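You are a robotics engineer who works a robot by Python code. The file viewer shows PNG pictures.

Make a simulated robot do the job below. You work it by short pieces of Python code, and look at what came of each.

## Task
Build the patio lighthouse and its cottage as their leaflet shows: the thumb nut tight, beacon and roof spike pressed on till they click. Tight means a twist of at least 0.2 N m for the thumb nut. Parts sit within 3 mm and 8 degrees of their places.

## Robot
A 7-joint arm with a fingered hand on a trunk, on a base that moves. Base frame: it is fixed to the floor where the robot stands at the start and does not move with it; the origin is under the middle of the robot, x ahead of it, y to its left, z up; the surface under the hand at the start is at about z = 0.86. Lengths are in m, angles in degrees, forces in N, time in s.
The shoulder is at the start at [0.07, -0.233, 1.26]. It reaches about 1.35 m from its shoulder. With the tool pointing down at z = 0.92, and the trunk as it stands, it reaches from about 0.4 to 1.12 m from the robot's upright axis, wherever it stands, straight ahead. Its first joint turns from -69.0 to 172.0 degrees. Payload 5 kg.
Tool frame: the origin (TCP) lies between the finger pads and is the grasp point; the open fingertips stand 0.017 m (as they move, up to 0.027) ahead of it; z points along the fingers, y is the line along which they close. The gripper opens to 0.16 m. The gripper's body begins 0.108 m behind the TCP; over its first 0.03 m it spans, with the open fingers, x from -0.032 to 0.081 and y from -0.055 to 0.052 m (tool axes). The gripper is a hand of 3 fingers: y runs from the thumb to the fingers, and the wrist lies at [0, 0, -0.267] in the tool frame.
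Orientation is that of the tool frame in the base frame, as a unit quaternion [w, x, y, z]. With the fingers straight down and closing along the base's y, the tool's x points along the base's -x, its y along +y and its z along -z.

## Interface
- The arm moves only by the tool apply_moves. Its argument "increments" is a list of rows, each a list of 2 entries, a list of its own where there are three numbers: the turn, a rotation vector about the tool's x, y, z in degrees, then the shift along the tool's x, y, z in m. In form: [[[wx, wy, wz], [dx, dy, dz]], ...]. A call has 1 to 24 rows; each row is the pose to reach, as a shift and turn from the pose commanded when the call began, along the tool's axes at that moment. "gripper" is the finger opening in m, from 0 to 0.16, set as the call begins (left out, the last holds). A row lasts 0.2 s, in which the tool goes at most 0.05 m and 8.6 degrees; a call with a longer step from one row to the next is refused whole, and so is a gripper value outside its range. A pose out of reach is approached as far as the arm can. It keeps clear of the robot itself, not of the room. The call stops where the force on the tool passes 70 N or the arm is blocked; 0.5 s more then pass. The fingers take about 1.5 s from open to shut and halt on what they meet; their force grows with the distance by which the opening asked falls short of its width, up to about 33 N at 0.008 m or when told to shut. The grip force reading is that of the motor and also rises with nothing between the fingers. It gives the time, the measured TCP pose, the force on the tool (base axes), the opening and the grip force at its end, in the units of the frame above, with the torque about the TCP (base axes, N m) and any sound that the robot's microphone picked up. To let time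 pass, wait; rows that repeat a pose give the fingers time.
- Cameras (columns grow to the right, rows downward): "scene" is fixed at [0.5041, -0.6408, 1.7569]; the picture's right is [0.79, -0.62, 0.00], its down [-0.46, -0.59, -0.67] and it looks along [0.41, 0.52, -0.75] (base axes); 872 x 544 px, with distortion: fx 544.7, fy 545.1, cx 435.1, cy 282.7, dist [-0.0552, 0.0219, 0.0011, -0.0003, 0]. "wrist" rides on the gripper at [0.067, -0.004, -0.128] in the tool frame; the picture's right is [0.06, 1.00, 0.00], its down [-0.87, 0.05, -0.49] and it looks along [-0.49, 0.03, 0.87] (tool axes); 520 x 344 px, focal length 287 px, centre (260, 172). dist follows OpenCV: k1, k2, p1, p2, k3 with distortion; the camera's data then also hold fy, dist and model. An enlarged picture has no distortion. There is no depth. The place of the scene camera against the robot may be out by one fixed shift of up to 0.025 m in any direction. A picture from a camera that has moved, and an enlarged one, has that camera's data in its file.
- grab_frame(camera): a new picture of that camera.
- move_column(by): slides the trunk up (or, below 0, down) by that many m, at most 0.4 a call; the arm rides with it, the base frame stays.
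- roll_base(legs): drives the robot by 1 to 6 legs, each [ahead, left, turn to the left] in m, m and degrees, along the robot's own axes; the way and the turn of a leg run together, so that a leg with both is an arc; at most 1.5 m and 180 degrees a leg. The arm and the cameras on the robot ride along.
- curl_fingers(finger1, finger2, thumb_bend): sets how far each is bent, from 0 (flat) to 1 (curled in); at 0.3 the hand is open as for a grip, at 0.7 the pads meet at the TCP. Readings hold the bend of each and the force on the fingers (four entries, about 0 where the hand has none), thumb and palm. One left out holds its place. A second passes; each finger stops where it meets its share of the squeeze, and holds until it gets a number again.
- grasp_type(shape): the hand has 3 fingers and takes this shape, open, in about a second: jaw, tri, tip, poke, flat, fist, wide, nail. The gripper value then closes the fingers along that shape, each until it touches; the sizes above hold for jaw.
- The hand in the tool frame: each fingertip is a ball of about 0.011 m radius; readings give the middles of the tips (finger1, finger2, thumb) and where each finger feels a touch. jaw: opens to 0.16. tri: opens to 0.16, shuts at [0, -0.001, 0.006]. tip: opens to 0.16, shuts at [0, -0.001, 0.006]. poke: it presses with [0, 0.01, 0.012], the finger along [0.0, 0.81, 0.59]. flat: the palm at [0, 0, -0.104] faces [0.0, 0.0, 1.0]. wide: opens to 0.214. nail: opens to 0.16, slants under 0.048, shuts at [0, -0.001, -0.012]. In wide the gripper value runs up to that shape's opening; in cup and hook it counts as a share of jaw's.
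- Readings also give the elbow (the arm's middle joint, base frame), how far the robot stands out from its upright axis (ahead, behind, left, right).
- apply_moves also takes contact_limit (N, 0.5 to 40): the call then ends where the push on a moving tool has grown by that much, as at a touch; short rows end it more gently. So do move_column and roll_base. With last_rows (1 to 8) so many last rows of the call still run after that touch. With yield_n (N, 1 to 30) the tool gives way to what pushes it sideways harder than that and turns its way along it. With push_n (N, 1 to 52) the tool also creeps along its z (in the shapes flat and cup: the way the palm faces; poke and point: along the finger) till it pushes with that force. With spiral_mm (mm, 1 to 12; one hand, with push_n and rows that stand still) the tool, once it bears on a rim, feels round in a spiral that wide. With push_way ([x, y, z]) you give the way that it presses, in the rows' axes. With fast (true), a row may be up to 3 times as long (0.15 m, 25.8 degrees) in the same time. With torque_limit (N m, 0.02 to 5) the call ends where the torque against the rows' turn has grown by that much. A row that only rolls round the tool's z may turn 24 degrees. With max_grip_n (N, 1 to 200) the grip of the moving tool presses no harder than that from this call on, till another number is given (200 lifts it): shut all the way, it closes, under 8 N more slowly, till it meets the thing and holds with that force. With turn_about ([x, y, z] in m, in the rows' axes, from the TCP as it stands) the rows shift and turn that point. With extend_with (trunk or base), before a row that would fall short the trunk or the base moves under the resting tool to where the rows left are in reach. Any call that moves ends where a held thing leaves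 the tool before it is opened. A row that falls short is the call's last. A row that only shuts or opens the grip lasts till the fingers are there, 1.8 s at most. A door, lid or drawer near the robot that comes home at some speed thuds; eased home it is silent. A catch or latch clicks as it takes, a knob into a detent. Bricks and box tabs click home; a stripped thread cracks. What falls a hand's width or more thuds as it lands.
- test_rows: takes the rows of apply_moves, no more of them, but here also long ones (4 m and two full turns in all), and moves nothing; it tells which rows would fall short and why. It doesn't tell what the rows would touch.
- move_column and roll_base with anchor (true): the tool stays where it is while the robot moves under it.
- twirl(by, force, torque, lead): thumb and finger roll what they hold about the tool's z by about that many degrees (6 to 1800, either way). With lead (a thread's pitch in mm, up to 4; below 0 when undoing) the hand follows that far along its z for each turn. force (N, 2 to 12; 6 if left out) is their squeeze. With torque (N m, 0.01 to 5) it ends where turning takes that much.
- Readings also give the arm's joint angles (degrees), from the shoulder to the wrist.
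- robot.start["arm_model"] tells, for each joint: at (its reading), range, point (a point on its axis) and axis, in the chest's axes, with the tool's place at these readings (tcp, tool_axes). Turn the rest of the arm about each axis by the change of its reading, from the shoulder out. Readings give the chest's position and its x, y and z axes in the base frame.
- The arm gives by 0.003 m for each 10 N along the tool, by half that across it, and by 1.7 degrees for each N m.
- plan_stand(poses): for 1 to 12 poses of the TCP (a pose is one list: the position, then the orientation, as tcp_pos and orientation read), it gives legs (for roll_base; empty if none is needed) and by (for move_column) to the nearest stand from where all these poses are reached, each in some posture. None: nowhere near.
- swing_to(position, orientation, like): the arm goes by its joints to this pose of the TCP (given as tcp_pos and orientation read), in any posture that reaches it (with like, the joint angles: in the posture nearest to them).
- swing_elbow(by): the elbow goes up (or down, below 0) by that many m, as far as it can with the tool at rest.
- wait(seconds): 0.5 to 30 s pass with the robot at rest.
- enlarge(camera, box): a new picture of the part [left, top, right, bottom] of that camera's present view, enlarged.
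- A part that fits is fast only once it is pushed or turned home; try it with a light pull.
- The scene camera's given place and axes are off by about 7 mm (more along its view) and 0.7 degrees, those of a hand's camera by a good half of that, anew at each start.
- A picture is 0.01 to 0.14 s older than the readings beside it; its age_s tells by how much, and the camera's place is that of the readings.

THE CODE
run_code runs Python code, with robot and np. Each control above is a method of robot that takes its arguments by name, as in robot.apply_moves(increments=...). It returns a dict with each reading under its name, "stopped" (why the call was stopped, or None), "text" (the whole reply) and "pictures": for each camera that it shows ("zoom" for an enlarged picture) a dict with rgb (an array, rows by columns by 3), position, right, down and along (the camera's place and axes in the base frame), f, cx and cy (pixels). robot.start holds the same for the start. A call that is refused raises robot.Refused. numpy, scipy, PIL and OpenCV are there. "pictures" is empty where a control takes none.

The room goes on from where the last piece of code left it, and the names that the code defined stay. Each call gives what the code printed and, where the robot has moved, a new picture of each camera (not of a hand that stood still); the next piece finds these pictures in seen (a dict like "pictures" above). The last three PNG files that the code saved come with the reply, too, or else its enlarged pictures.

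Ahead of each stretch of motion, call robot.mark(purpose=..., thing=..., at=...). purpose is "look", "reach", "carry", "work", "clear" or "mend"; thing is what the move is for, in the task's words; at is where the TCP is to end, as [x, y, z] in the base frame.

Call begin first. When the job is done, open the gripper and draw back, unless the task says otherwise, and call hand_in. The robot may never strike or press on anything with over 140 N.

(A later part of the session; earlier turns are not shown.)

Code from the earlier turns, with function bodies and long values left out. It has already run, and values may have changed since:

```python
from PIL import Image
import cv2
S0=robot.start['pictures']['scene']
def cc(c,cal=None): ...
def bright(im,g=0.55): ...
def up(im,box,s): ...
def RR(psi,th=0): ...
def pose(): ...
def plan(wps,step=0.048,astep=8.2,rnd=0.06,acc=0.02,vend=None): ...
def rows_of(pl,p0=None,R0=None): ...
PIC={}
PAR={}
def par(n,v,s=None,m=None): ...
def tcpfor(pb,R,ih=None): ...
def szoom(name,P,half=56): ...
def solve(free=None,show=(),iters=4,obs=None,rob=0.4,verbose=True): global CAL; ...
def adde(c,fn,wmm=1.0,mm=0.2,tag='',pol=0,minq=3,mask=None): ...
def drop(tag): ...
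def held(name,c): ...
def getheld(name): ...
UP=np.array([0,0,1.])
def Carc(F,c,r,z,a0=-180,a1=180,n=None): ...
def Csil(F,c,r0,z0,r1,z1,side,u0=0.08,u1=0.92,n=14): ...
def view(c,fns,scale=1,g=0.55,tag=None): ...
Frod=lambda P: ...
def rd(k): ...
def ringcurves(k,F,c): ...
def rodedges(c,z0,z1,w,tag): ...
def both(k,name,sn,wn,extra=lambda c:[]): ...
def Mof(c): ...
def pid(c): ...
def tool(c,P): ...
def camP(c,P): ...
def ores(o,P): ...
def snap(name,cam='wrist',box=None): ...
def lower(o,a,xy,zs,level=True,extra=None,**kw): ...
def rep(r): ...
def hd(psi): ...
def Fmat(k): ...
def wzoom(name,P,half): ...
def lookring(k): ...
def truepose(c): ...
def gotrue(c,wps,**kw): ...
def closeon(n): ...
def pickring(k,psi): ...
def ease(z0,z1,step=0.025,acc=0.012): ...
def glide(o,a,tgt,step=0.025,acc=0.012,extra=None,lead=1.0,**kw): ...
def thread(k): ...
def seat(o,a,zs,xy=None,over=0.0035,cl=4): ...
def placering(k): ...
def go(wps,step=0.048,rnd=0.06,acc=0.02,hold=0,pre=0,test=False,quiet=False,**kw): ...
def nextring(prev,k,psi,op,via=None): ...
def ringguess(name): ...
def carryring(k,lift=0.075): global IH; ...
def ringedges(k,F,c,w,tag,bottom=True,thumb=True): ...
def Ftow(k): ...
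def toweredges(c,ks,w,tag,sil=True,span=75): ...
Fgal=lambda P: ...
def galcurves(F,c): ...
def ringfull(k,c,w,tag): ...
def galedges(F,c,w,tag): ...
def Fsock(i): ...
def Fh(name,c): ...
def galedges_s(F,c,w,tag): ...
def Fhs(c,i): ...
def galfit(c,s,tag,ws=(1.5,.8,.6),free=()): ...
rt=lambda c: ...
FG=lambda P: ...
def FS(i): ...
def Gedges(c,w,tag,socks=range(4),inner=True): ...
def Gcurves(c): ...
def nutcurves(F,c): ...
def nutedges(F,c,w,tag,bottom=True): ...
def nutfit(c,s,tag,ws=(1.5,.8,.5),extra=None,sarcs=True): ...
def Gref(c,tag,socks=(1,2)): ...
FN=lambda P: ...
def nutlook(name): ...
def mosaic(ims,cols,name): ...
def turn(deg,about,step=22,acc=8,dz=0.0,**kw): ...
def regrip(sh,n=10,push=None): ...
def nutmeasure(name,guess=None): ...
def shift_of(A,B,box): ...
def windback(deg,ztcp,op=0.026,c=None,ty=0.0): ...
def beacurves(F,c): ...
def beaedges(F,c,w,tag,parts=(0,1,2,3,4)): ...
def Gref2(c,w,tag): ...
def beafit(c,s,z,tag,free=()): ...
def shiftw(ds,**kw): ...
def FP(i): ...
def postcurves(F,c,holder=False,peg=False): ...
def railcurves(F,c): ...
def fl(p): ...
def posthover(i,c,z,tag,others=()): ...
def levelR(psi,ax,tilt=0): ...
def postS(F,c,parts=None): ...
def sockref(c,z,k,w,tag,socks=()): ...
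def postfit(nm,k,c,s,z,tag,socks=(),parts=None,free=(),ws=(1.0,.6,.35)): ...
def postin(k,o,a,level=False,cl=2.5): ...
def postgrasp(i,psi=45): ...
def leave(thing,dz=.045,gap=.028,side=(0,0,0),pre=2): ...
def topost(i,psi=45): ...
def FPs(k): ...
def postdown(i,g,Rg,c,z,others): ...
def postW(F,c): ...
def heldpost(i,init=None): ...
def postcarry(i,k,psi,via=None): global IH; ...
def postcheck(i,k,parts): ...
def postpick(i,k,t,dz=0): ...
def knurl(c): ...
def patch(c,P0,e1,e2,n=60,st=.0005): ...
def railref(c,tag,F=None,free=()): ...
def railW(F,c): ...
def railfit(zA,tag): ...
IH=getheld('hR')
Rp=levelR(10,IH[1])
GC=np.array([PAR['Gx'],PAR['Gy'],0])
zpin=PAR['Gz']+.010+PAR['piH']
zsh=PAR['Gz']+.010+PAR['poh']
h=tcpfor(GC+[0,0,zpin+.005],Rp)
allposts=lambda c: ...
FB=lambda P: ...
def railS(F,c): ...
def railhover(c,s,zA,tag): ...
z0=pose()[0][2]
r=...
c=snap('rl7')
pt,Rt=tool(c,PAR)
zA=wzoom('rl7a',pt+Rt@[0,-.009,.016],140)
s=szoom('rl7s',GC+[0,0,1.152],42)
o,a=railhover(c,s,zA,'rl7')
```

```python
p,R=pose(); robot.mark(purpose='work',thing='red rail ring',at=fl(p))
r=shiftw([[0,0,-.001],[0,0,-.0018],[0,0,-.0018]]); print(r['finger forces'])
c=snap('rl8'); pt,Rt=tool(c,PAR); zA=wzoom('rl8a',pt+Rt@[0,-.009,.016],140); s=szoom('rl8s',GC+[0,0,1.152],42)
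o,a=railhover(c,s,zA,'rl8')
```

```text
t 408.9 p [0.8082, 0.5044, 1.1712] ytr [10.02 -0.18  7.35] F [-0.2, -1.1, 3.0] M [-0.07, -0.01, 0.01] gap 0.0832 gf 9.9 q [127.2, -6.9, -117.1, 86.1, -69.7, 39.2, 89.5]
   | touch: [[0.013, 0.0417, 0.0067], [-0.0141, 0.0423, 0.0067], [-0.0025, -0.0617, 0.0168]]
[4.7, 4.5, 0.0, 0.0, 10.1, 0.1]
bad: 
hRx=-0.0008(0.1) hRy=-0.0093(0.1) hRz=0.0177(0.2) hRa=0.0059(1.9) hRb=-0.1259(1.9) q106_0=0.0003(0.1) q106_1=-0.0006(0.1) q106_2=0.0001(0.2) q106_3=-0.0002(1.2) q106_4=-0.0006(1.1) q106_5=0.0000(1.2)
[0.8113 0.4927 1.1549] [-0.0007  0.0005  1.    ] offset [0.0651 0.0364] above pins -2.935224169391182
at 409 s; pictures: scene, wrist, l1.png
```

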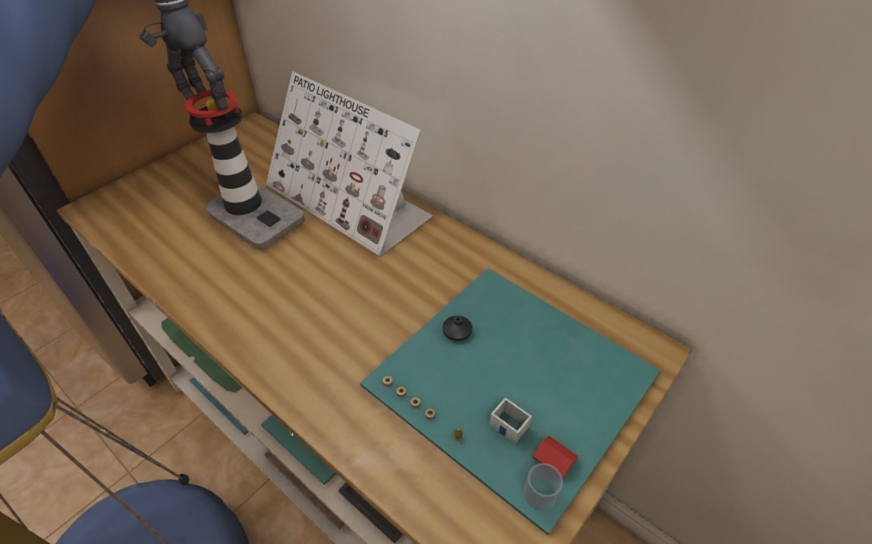

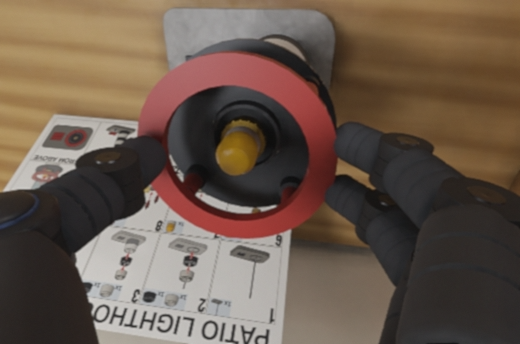

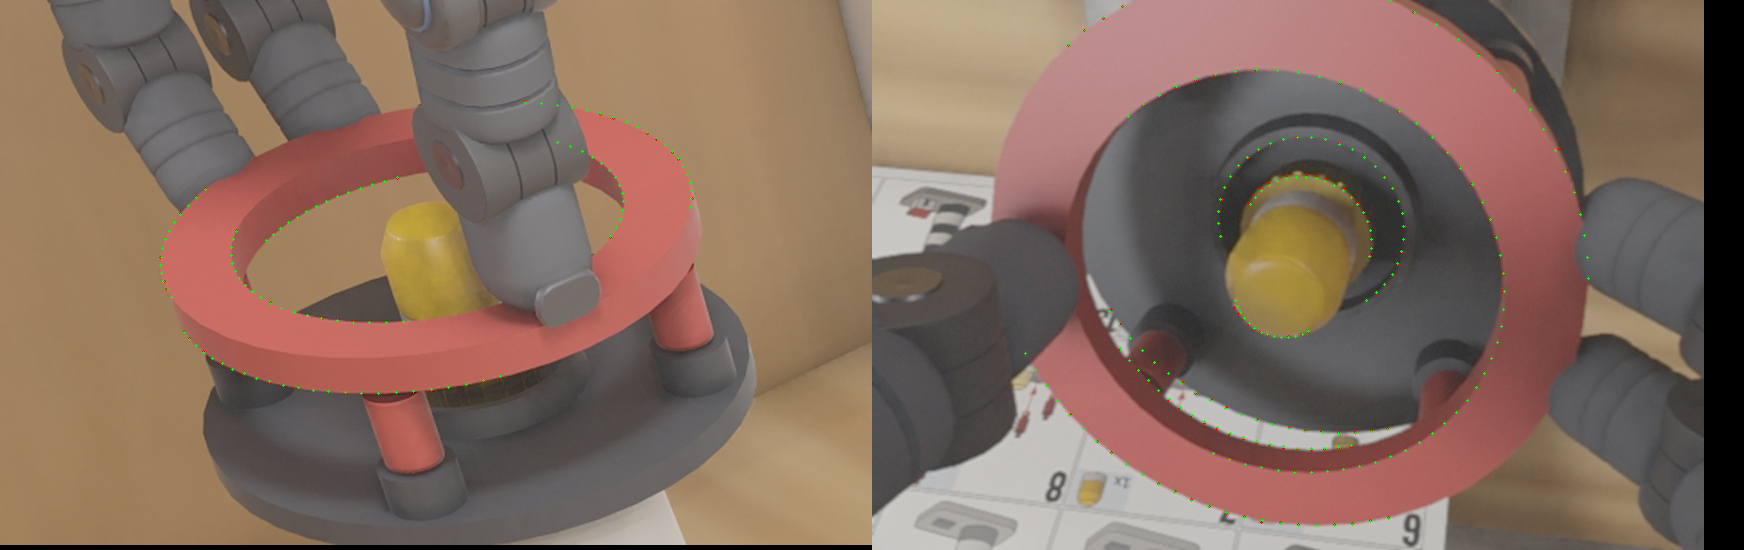

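```python
par('glx',.867);par('gly',-.482);par('glR',.027);par('glr',.0243);par('glh',.0585)
def glasscurves(F,c): return [Carc(F,c,'glR','glh'),Carc(F,c,'glr','glh'),Carc(F,c,'glR',0,-80,80),Csil(F,c,'glR',0,'glR','glh',1),Csil(F,c,'glR',0,'glR','glh',-1)]
sg=szoom('glass2',[.867,-.482,.898],56); g1,g2=PIC['glassw'],PIC['glassw2']
Fg=Fmat('gl')
mosaic([view(sg,glasscurves(Fg,sg)),view(sg,[]),view(g1,glasscurves(Fg,g1),1.6),view(g2,glasscurves(Fg,g2),1.6)],2,'l1.png')
```

```text
at 409 s; pictures: l1.png
```

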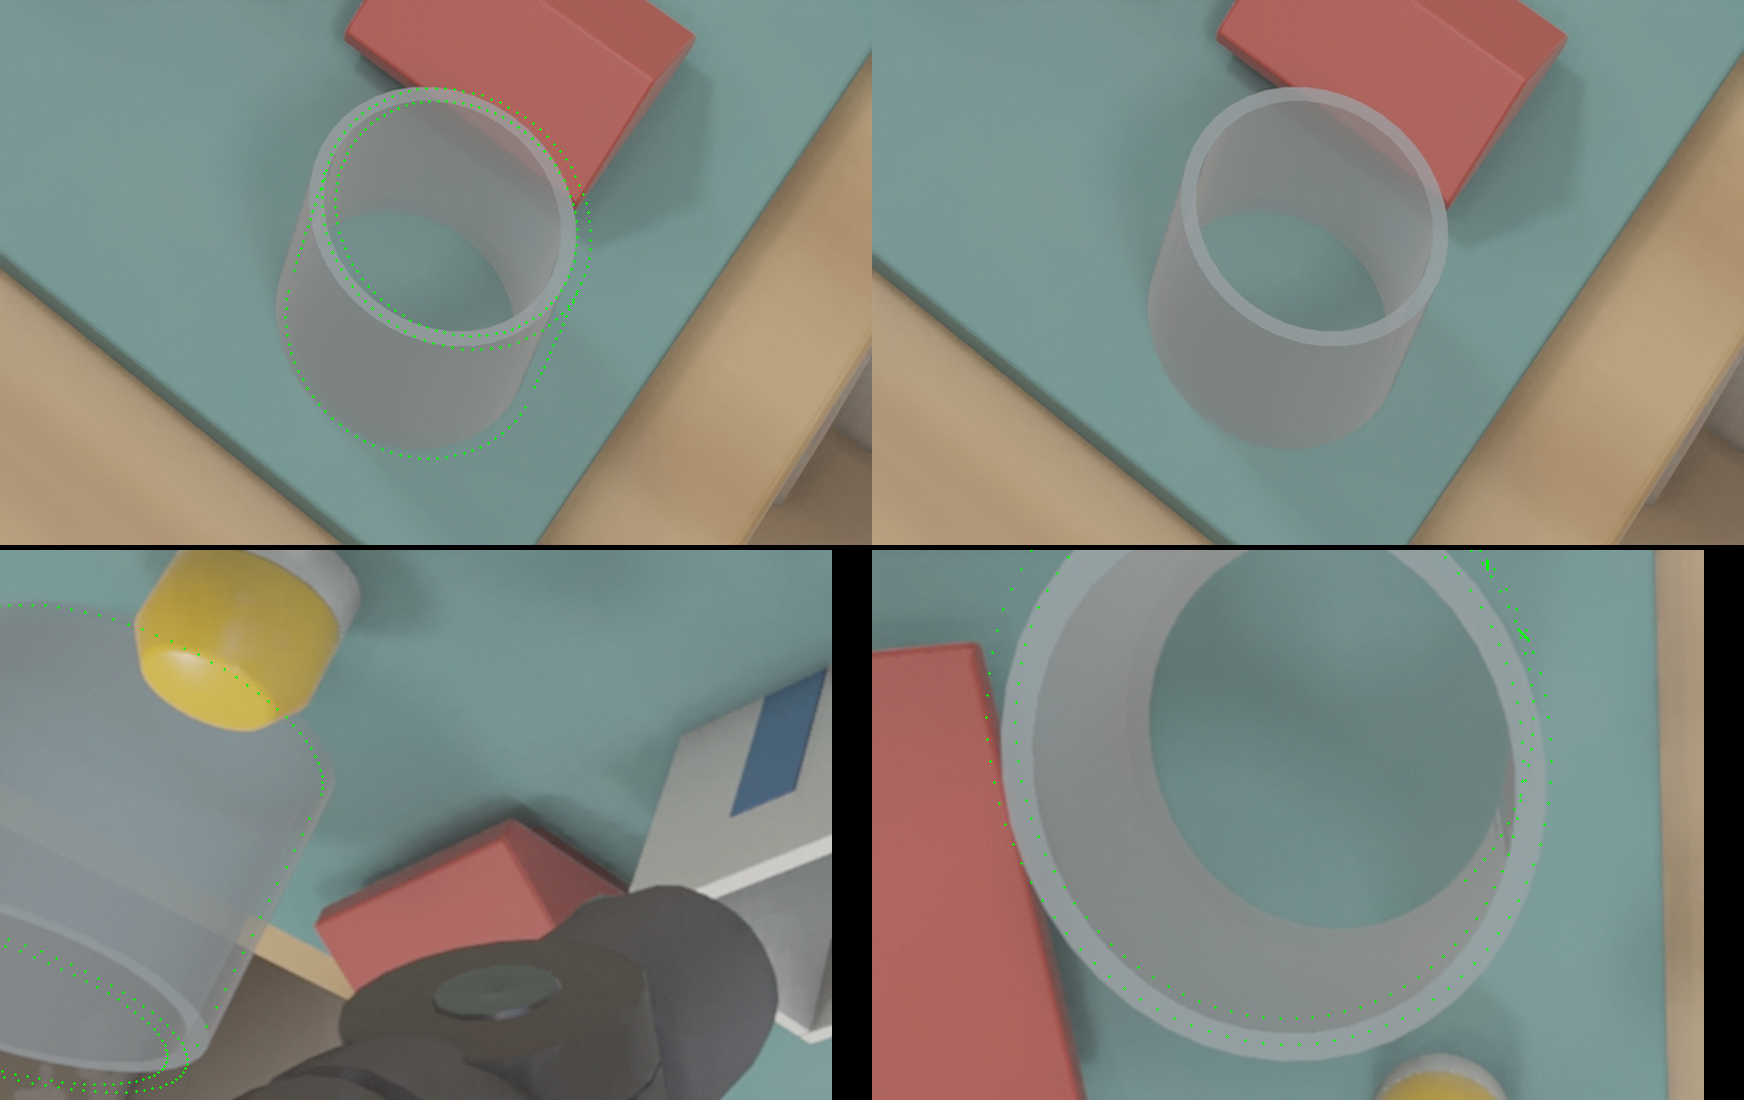

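```python
PAR['glx']=.8657; PAR['gly']=-.4792; PAR['glh']=.057; PAR['glR']=.0266; PAR['glr']=.0237
for w in (1.2,1.,.6,.4):
    drop('GL')
    for j,f in enumerate(glasscurves(Fg,sg)+[Carc(Fg,sg,'glr',0,110,220)]): adde(sg,f,w,tag='GLs%d'%j,minq=1.5)
    if w<1.1:
        for j,f in enumerate([Carc(Fg,g2,'glR','glh',80,290),Carc(Fg,g2,'glr','glh',80,290),Carc(Fg,g2,'glr',0,100,260)]): adde(g2,f,w*1.2,tag='GLw%d'%j,minq=1.5)
    solve(free=['glx','gly','glR','glr','glh']+([pid(g2)] if w<1.1 else []),show=['gl',pid(g2)],verbose=w<.5)
mosaic([view(sg,glasscurves(Fg,sg)),view(sg,[]),view(g1,glasscurves(Fg,g1),1.6),view(g2,glasscurves(Fg,g2)+[Carc(Fg,g2,'glr',0)],1.6)],2,'l1.png')
```

```text
glx=0.8665(0.1) gly=-0.4793(0.1) glR=0.0268(0.1) glr=0.0240(0.1) glh=0.0554(0.4)
q58_0=-0.0005(0.1) q58_1=-0.0001(0.1) q58_2=0.0000(0.2) q58_3=0.0009(0.9) q58_4=0.0001(1.1) q58_5=0.0002(0.5) glx=0.8667(0.1) gly=-0.4792(0.1) glR=0.0269(0.1) glr=0.0239(0.1) glh=0.0551(0.3)
q58_0=-0.0005(0.1) q58_1=-0.0001(0.1) q58_2=0.0000(0.2) q58_3=0.0009(0.9) q58_4=0.0001(1.1) q58_5=0.0002(0.5) glx=0.8667(0.1) gly=-0.4792(0.1) glR=0.0269(0.1) glr=0.0239(0.1) glh=0.0551(0.3)
bad: 
q58_0=-0.0005(0.1) q58_1=-0.0001(0.1) q58_2=0.0000(0.2) q58_3=0.0009(0.9) q58_4=0.0001(1.1) q58_5=0.0002(0.5) glx=0.8667(0.1) gly=-0.4792(0.1) glR=0.0269(0.1) glr=0.0239(0.1) glh=0.0551(0.3)
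at 409 s; pictures: l1.png
```

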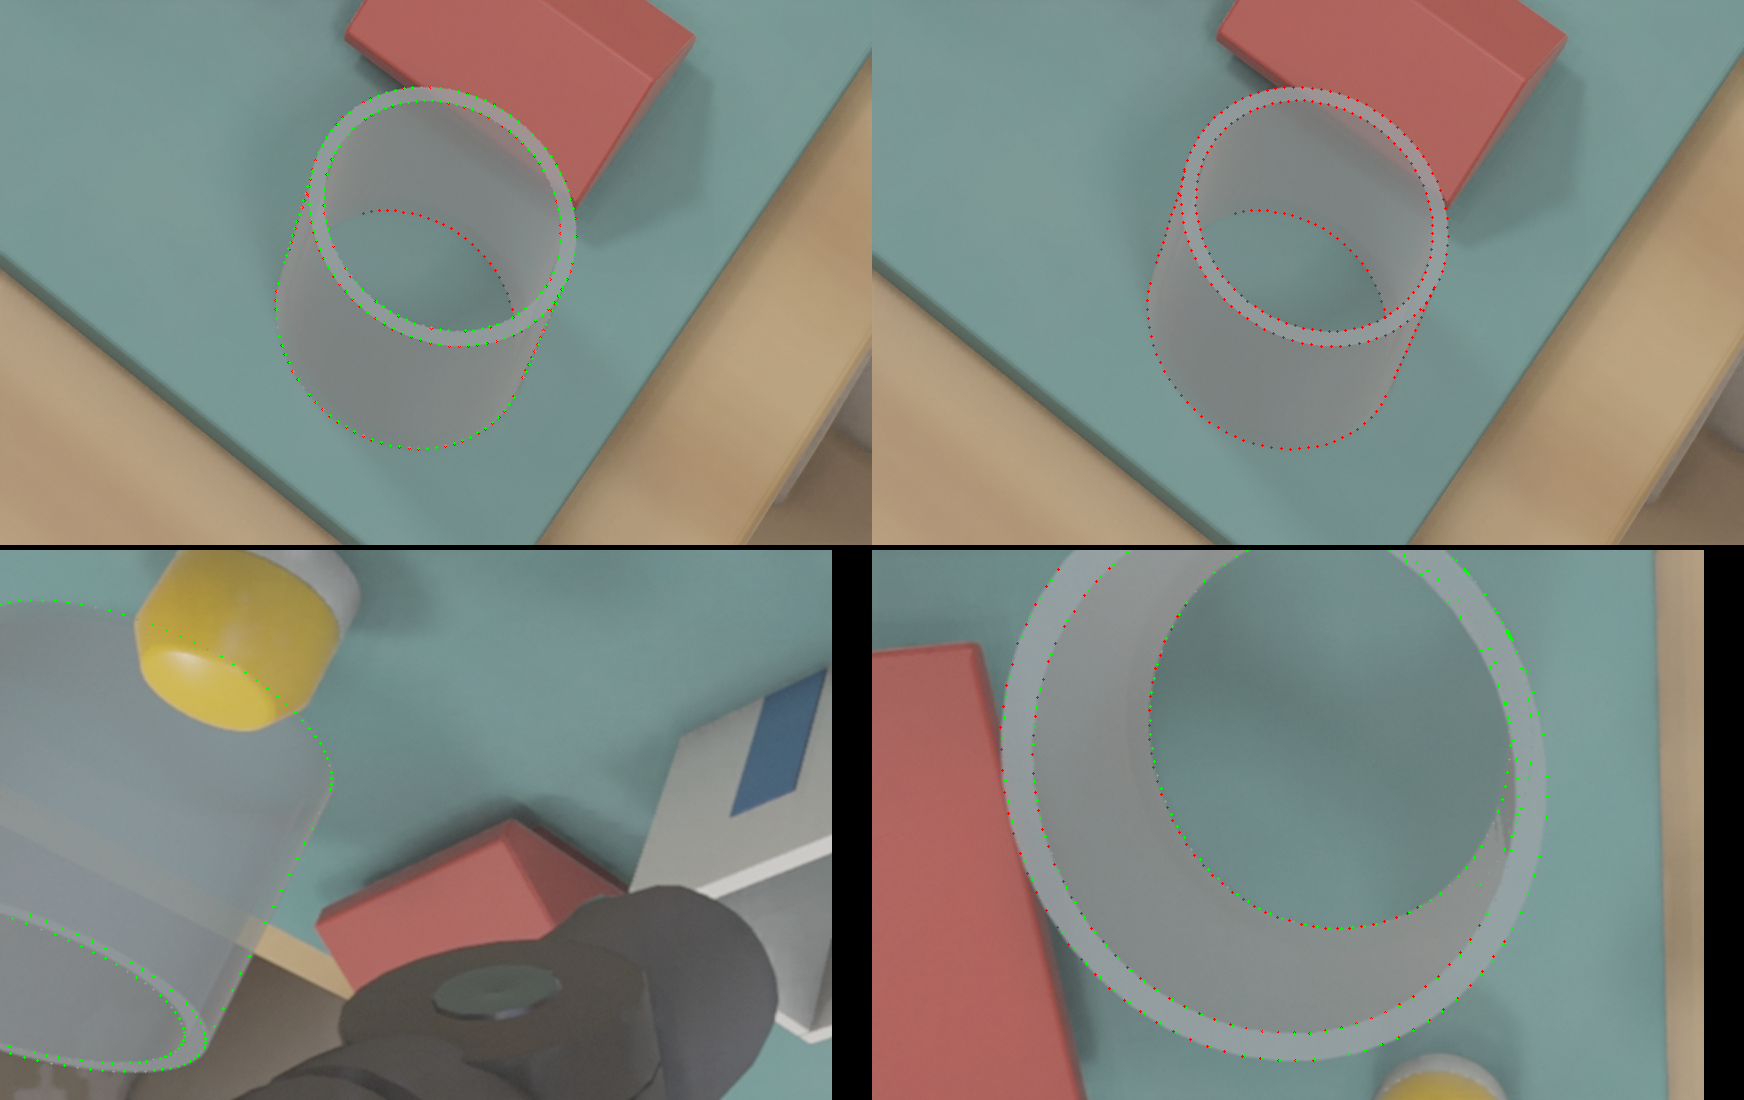

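```python
p,R=pose(); robot.mark(purpose='clear',thing='red rail ring',at=fl(p+[0,0,.045]))
r=shiftw([[0,0,.0016]])
leave('red rail ring',.042,gap=.104,pre=2)
c=snap('rl9'); s=szoom('rl9s',GC+[0,0,1.152],42)
par('Rlx',PAR['Gx']);par('Rly',PAR['Gy']);par('Rlz',1.155);par('Rla',0,.03);par('Rlb',0,.03)
FRl=lambda P:(np.array([P['Rlx'],P['Rly'],P['Rlz']]),np.array([P['Rla'],P['Rlb'],np.sqrt(1-P['Rla']**2-P['Rlb']**2)]))
for w in (1,.5):
    drop('rl9')
    for j,f in enumerate(railS(FRl,s)): adde(s,f,w,tag='rl9s%d'%j,mm=.15,minq=2)
    for j,f in enumerate([Carc(FRl,c,'railr','railh'),Carc(FB,c,'beaR','beaH',120,240,n=14),Carc(FG,c,'gii','gih',-120,120,n=30)]): adde(c,f,max(w,.8),tag='rl9w%d'%j)
    solve(free=['Rl',pid(c)],show=['Rl'],verbose=w<1)
mosaic([view(s,railS(FRl,s)+allposts(s)[:0]),view(c,railcurves(FRl,c),1.6)],2,'l1.png')
```

```text
t 409.4 p [0.8083, 0.5039, 1.1713] ytr [10.02 -0.18  7.35] F [0.2, 1.7, 1.1] M [0.0, -0.06, 0.01] gap 0.0832 gf 9.8 q [127.2, -6.8, -117.0, 86.2, -69.7, 39.2, 89.5]
   | touch: [[0.0127, 0.0421, 0.0073], [-0.0142, 0.0419, 0.0077], [-0.0015, -0.0616, 0.0171]]
t 412.4 p [0.8082, 0.5038, 1.2139] ytr [10.02 -0.17  7.24] F [1.0, -0.2, -0.9] M [-0.01, -0.04, 0.04] gap 0.1031 gf 0.1 q [129.7, -6.8, -116.2, 84.7, -72.0, 42.2, 87.1]
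Rlx=0.8113(0.1) Rly=0.4911(0.3) Rlz=1.1547(0.2) Rla=0.0008(2.2) Rlb=-0.0010(3.6)
bad: 
Rlx=0.8112(0.1) Rly=0.4907(0.2) Rlz=1.1549(0.1) Rla=0.0004(1.7) Rlb=-0.0000(1.6)
at 412 s; pictures: scene, wrist, l1.png
```

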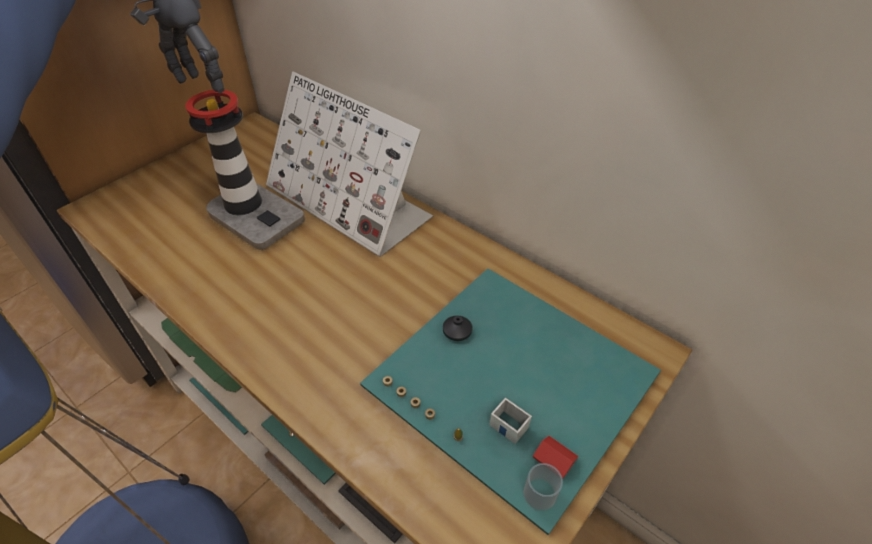

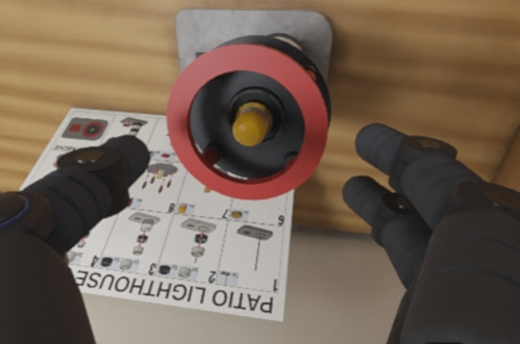

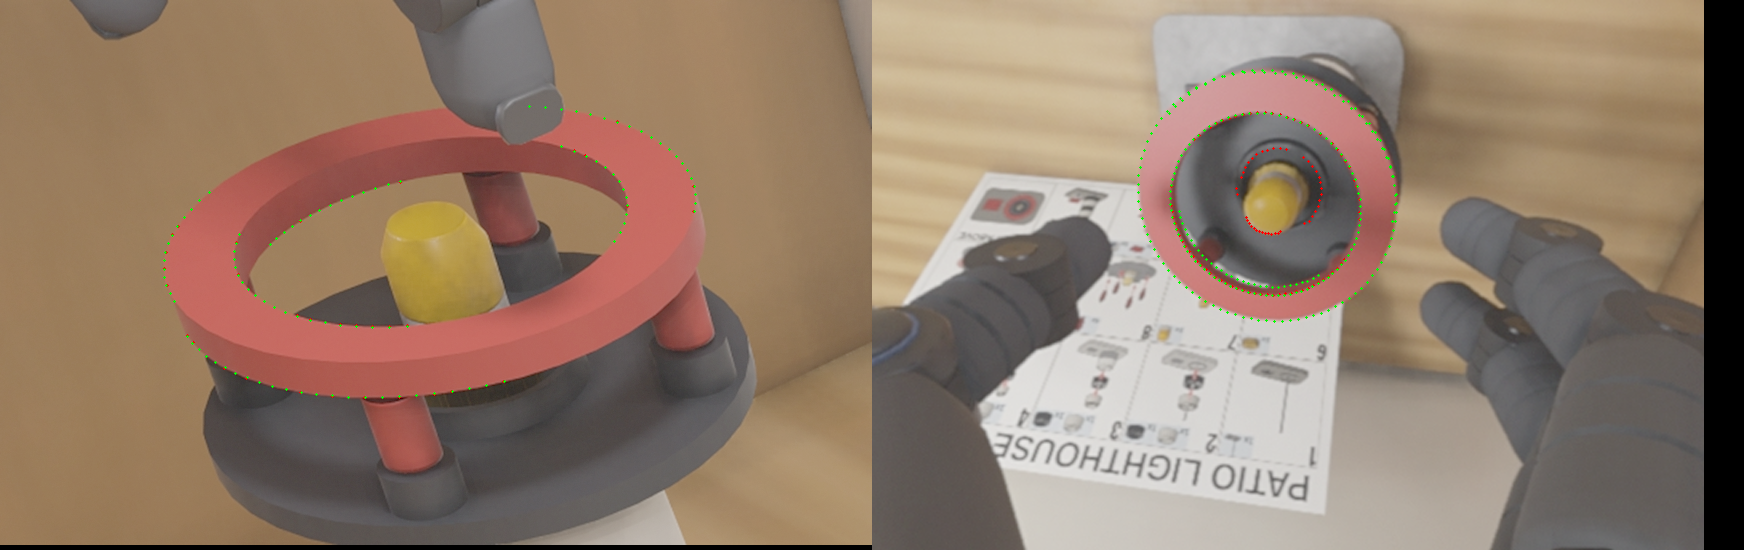

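```python
Cs=camP(S0,PAR) if 0 else cc(S0)
full_s=robot.grab_frame(camera='scene')['pictures']['scene']
# leaflet corners from enlarged pictures
ims=[];cs=[]
for nm,(u,v) in dict(TL=(292,72),TR=(420,130),BR=(380,252),BL=(267,186)).items():
    k=snap('lf'+nm,'scene',[u-16,v-10,u+16,v+10]); ims.append(cv2.resize(bright(k['rgb']),None,fx=.5,fy=.5))
k10=snap('lf10','scene',[379-28,197-17.5,379+28,197+17.5]); k14=snap('lf14','scene',[344-32,212-20,344+32,212+20])
mosaic(ims,4,'l1.png'); mosaic([bright(k10['rgb'],.8),bright(k14['rgb'],.8)],2,'l2.png')
```

```text
at 412 s; pictures: l1.png, l2.png
```

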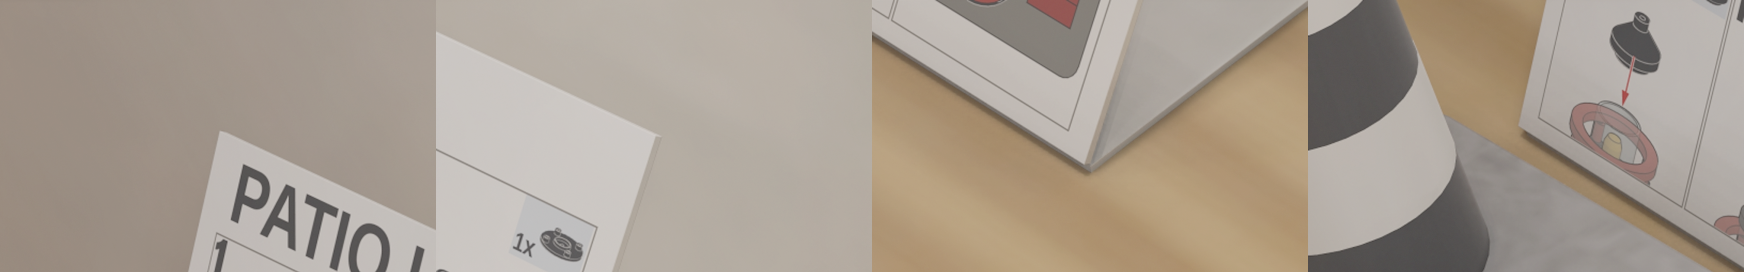

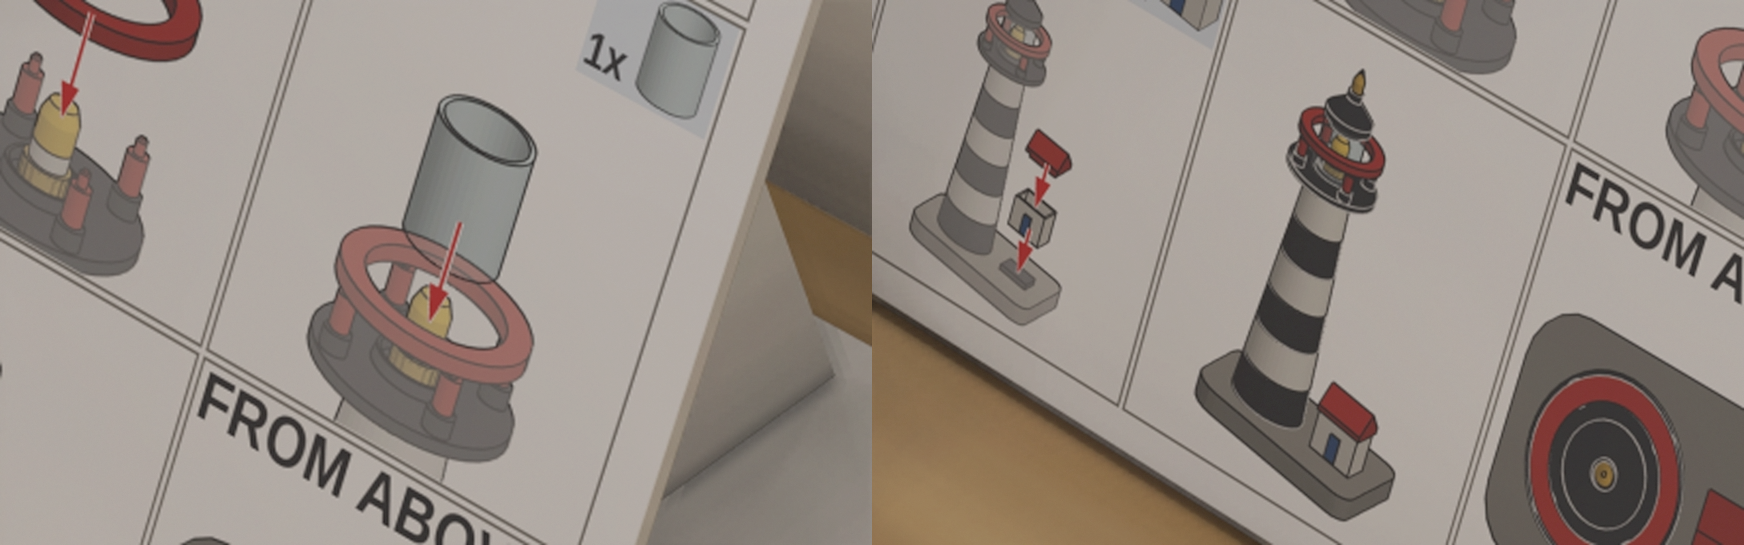

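```python
im=k10['rgb']; crop=(290,80,560,480); U=up(bright(im,.8),crop,3)
Image.fromarray(U).save('l1.png'); print(PAR['galt'],PAR['galr'],PAR['sockh'])
```

```text
0.005723075018604013 0.05690868477129994 0.009053134177179418
at 412 s; pictures: l1.png
```

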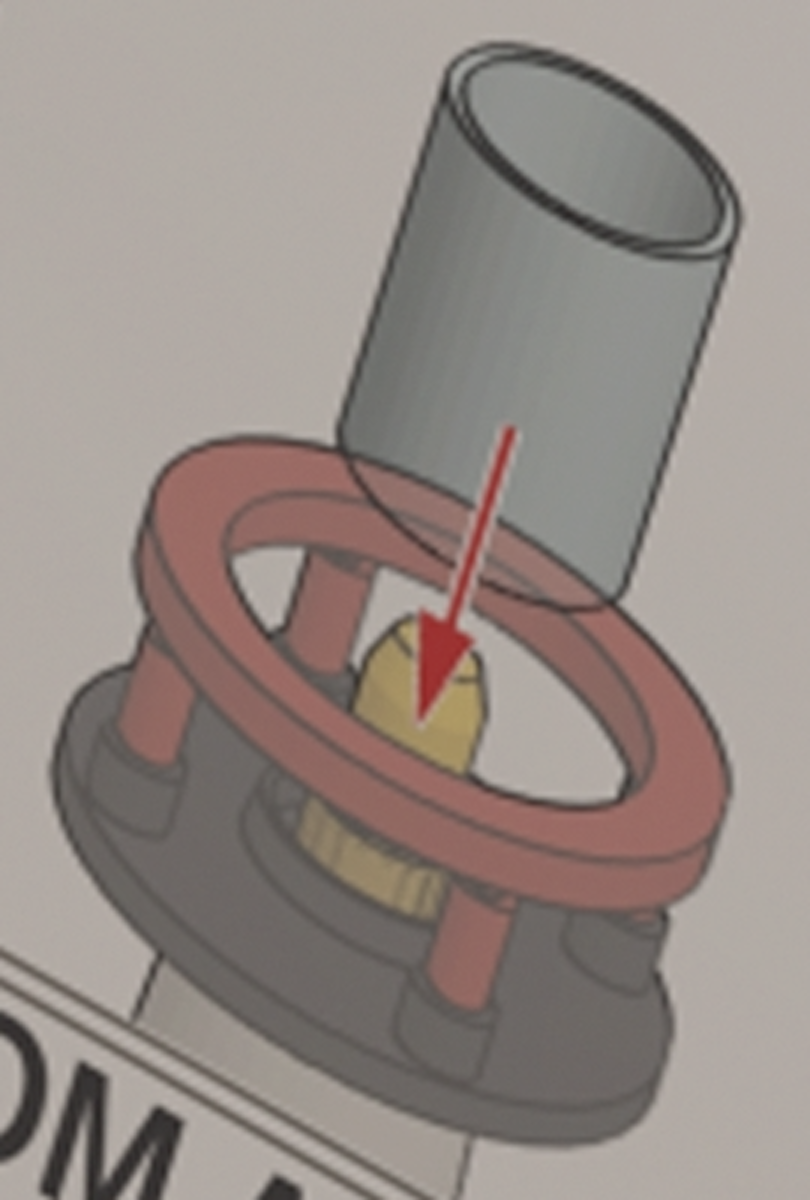

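```python
Rg=RR(45); g=np.array([PAR['glx'],PAR['gly'],PAR['zm']+PAR['glh']-.0037])-Rg@np.array([0,.001,.006])
robot.mark(purpose='reach',thing='glass cylinder',at=fl(g))
wp=[((0.85,0.28,1.2),None),((0.89,-0.05,1.1),None),(g+[0,0.01,.075],Rg),(g+[0,0,.028],Rg)]
try: r=go(wp,step=.0497,acc=.03,gripper=.074)
except ValueError as e: print(e); raise
c=snap('glh')
def glassref(c,tag,F=None,free=(),ws=(2.5,1.2,.7)):
    F=F or Fg
    for w in ws:
        drop(tag)
        for j,f in enumerate([Carc(F,c,'glR','glh',-60,60),Carc(F,c,'glR','glh',125,235),Carc(F,c,'glr','glh',110,250),Carc(F,c,'glR',0,-60,60)]): adde(c,f,min(w,1.4),tag=tag+'%d'%j,minq=2)
        solve(free=list(free) or [pid(c)],show=(list(free) or [pid(c)]) if w<1 else (),verbose=w<1)
mosaic([view(c,glasscurves(Fg,c),2.5)],1,'l1.png')
```

```text
would fall short: row 21 (row 21: joint 3, 5 at its end (1 is at the shoulder); short by 0.025 m and 1.0 degrees; another posture of the arm reaches the last pose; with extend_with the robot looks for a place from which the rows are in reach)
fingertips at the last pose, as now bent (base frame): [[0.808, -0.447, 0.947], [0.829, -0.426, 0.947], [0.907, -0.526, 0.948]]
Traceback (most recent call last):
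  File "code156", line 5, in <module>
    try: r=go(wp,step=.0497,acc=.03,gripper=.074)
           ~~^^^^^^^^^^^^^^^^^^^^^^^^^^^^^^^^^^^^
  File "code41", line 7, in go
    if not t.startswith('every row is in reach'): raise ValueError(t)
                                                  ^^^^^^^^^^^^^^^^^^^
ValueError: would fall short: row 21 (row 21: joint 3, 5 at its end (1 is at the shoulder); short by 0.025 m and 1.0 degrees; another posture of the arm reaches the last pose; with extend_with the robot looks for a place from which the rows are in reach)
fingertips at the last pose, as now bent (base frame): [[0.808, -0.447, 0.947], [0.829, -0.426, 0.947], [0.907, -0.526, 0.948]]
at 412 s; pictures: scene, wrist
```

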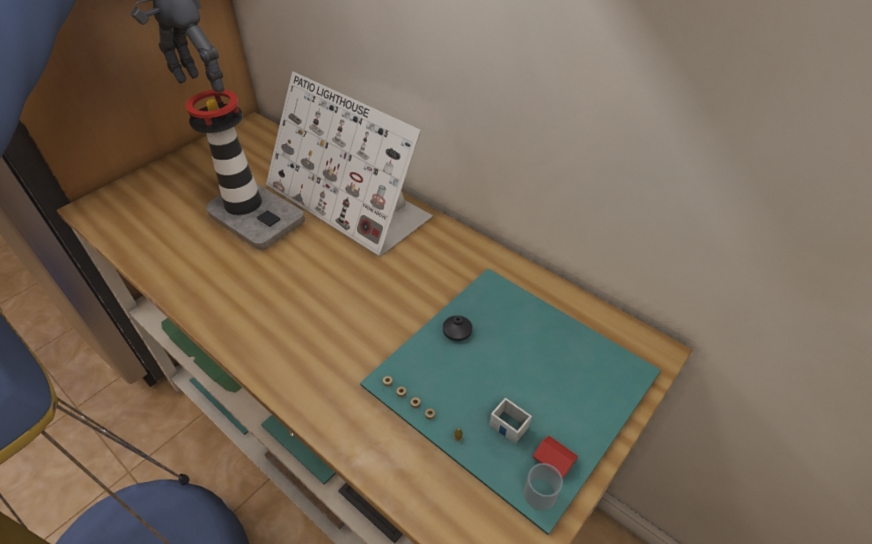

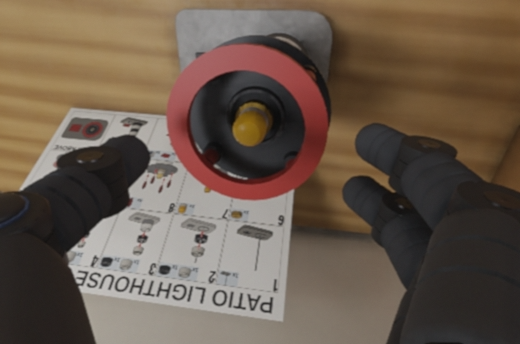

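```python
print([(j.get('range')) for j in robot.start['arm_model']['joints']] if isinstance(robot.start['arm_model'],dict) and 'joints' in robot.start['arm_model'] else robot.start['arm_model'])
def tst(wp,**kw):
    pl=plan(wp,step=kw.get('step',.0497),rnd=kw.get('rnd',.06),acc=kw.get('acc',.03)); 
    if len(pl)>24: return len(pl),'too long'
    return len(pl),robot.test_rows(increments=rows_of(pl))['text'].split('\n')[0][:150]
for mid in [(0.89,-0.05,1.05),(0.89,-0.05,1.0),(0.86,-0.05,1.0),(0.93,-0.05,1.03),(0.84,0.0,1.0),(0.95,-0.1,1.0)]:
  for hz in (.075,.055):
    print(mid,hz,tst([((0.84,0.33,1.19),None),(mid,None),(g+[0,0.01,hz],Rg),(g+[0,0,.028],Rg)]))
```

```text
{'at': [117.38, -10.13, -93.18, 85.97, -83.71, 27.24, 96.86], 'range': [[-66.0, 170.0], [-23.0, 147.0], [-147.0, 147.0], [2.0, 144.0], [-84.0, 84.0], [-115.0, 115.0], [-172.0, 172.0]], 'point': [[0.0644, -0.1451, 0.0009], [0.0644, -0.233, 0.0009], [0.2113, -0.2034, 0.0778], [0.5493, -0.0972, 0.2524], [0.5535, 0.3279, 0.2282], [0.5969, 0.3331, 0.1448], [0.5974, 0.3331, 0.0898]], 'axis': [[0.0, -1.0, 0.0002], [0.4639, -0.0001, -0.8859], [0.8721, 0.1759, 0.4566], [-0.4718, 0.0547, 0.88], [0.8791, 0.1064, 0.4647], [-0.1196, 0.9928, -0.0012], [0.0079, -0.0003, -1.0]], 'slides': [False, False, False, False, False, False, False], 'tcp': [0.599, 0.333, -0.122], 'tool_axes': [[-1.0, -0.0002, -0.0079], [-0.0002, 1.0, -0.0003], [0.0079, -0.0003, -1.0]]}
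(0.89, -0.05, 1.05) 0.075 (23, 'would fall short: row 21 (row 21: joint 3, 5 at its end (1 is at the shoulder); short by 0.013 m and 0.0 degrees; another posture of the arm reaches t')
(0.89, -0.05, 1.05) 0.055 (23, 'every row is in reach')
(0.89, -0.05, 1.0) 0.075 (24, 'every row is in reach')
(0.89, -0.05, 1.0) 0.055 (23, 'every row is in reach')
(0.86, -0.05, 1.0) 0.075 (23, 'would fall short: row 21 (row 21: joint 3, 5 at its end (1 is at the shoulder); short by 0.013 m and 0.0 degrees; another posture of the arm reaches t')
(0.86, -0.05, 1.0) 0.055 (23, 'every row is in reach')
(0.93, -0.05, 1.03) 0.075 (24, 'every row is in reach')
(0.93, -0.05, 1.03) 0.055 (23, 'every row is in reach')
(0.84, 0.0, 1.0) 0.075 (24, 'would fall short: row 22 (row 22: joint 3, 5 at its end (1 is at the shoulder); short by 0.012 m and 0.0 degrees; another posture of the arm reaches t')
(0.84, 0.0, 1.0) 0.055 (23, 'every row is in reach')
(0.95, -0.1, 1.0) 0.075 (24, 'every row is in reach')
(0.95, -0.1, 1.0) 0.055 (24, 'every row is in reach')
at 412 s; pictures: scene, wrist
```

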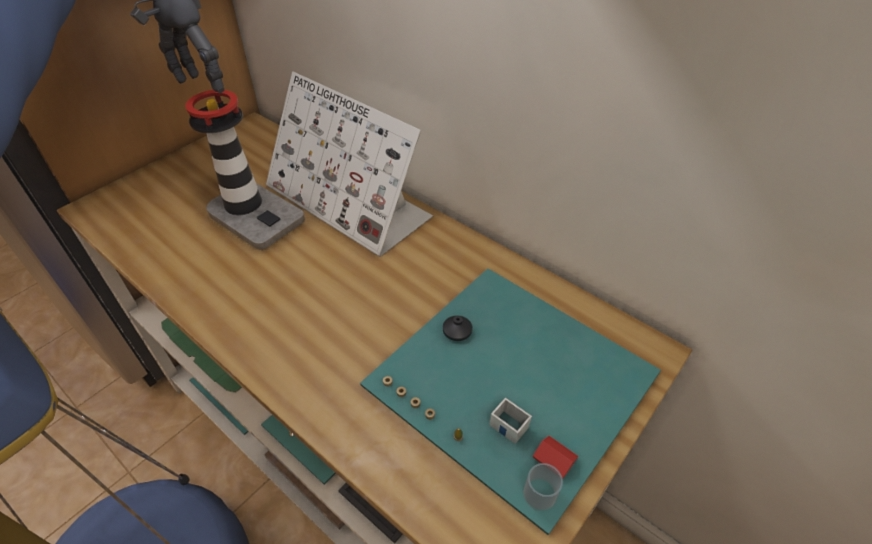

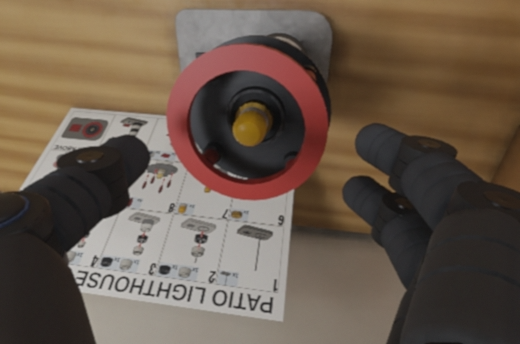

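```python
r=go([((0.84,0.33,1.19),None),((0.89,-0.05,1.0),None),(g+[0,0.01,.055],Rg),(g+[0,0,.028],Rg)],step=.0497,acc=.03,gripper=.074)
c=snap('glh')
def glassref(c,tag,F=None,free=(),ws=(2.5,1.2,.7)):
    F=F or Fg
    for w in ws:
        drop(tag)
        for j,f in enumerate([Carc(F,c,'glR','glh',-60,60),Carc(F,c,'glR','glh',125,235),Carc(F,c,'glr','glh',110,250),Carc(F,c,'glR',0,-60,60)]): adde(c,f,min(w,1.4),tag=tag+'%d'%j,minq=2)
        solve(free=list(free) or [pid(c)],show=(list(free) or [pid(c)]) if w<1 else (),verbose=w<1)
mosaic([view(c,glasscurves(Fg,c),2.5)],1,'l1.png')
```

```text
t 418.1 p [0.8623, -0.4811, 0.9525] ytr [44.92 -0.23 -0.34] F [0.2, 0.1, 0.1] M [-0.02, -0.01, 0.0] gap 0.0735 gf 0.1 q [125.7, 83.5, -131.9, 93.8, -83.7, 3.1, -24.9]
at 418 s; pictures: scene, wrist, l1.png
```

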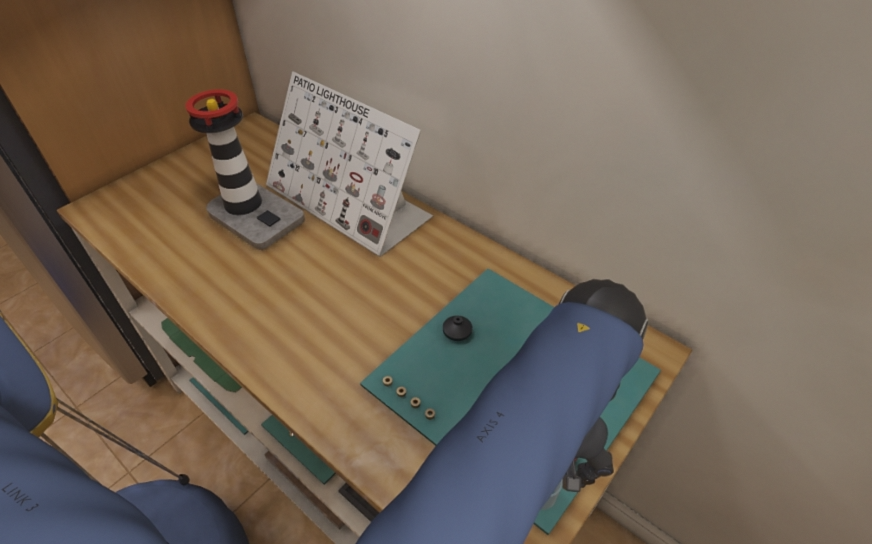

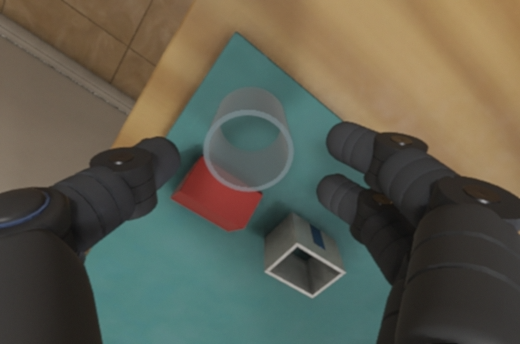

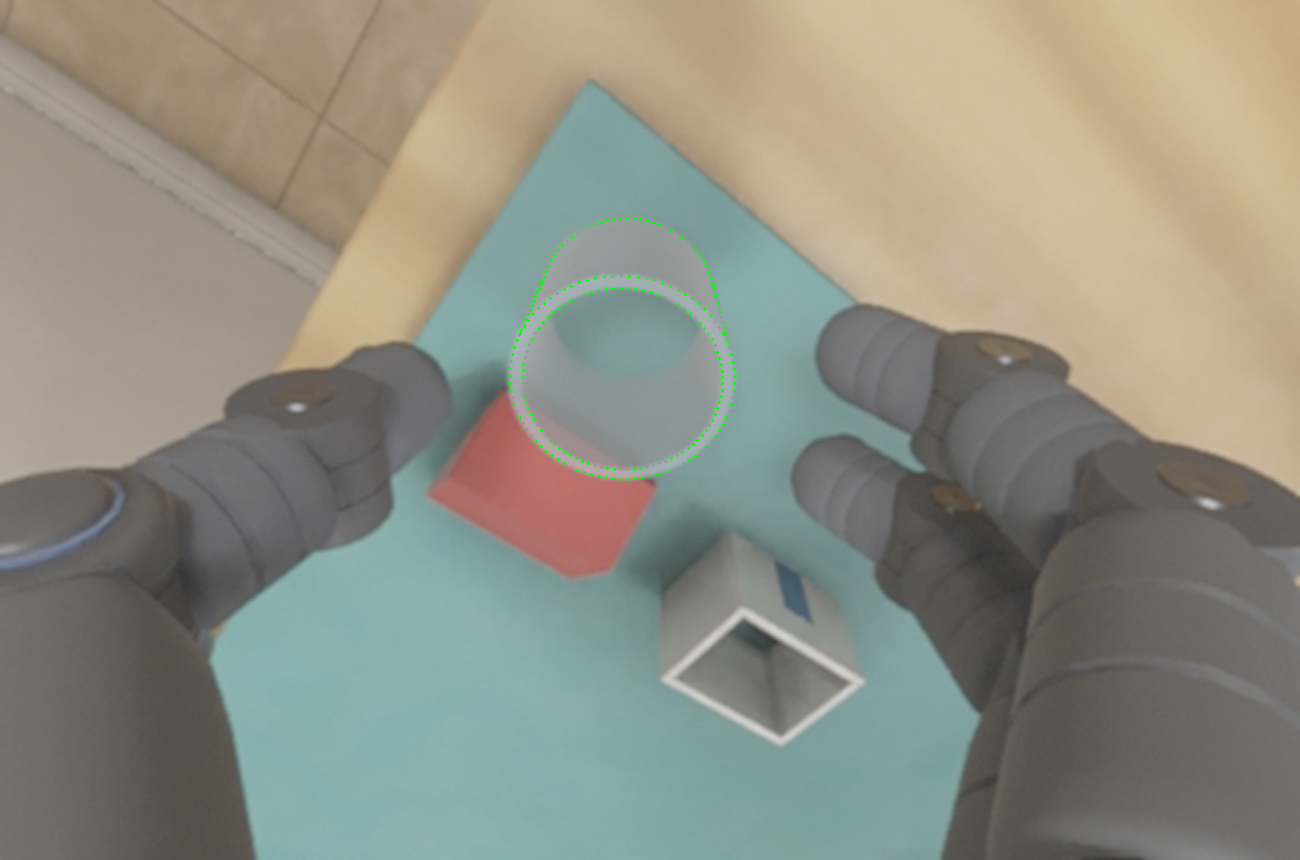

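```python
zc1=wzoom('croofw2',[0.932,-0.455,0.88],70); zc2=wzoom('wallsw4',[0.914,-0.36,0.89],70)
glassref(c,'glh'); pt=tool(c,PAR)[0]; d=g-pt; print(d)
d[:2]*=.6
r=shiftw([d*[u2,u2,u] for u,u2 in ((.15,.3),(.33,.6),(.5,.9),(.67,1),(.84,1),(1,1))],contact_limit=4)
c=snap('glg'); glassref(c,'glg'); pt,Rt=tool(c,PAR); t=Rt.T@(Fg(PAR)[0]+[0,0,PAR['glh']]-pt); print('glass top in tool',t,Rt.T@UP,r['fingertips'])
mosaic([view(c,glasscurves(Fg,c),2.5)],1,'l1.png')
```

```text
bad: 
q108_0=-0.0000(0.1) q108_1=0.0005(0.1) q108_2=-0.0002(0.3) q108_3=0.0003(1.1) q108_4=-0.0000(1.1) q108_5=0.0000(1.2)
[ 0.0061  0.0002 -0.0262]
t 419.8 p [0.8654, -0.4815, 0.9262] ytr [45.03 -0.34 -0.39] F [-0.2, -0.1, 0.3] M [0.01, 0.0, -0.02] gap 0.0735 gf 0.1 q [121.8, 82.9, -130.9, 93.0, -80.9, 3.0, -25.0]
bad: 
q109_0=0.0002(0.1) q109_1=0.0014(0.1) q109_2=0.0001(0.3) q109_3=0.0003(1.2) q109_4=-0.0000(1.2) q109_5=0.0000(1.2)
glass top in tool [-0.0016 -0.0003  0.0024] [ 0.0081  0.0073 -0.9999] [[0.015, 0.0466, 0.0058], [-0.0152, 0.0466, 0.006], [0.0003, -0.0492, 0.005]]
at 420 s; pictures: scene, wrist, l1.png
```

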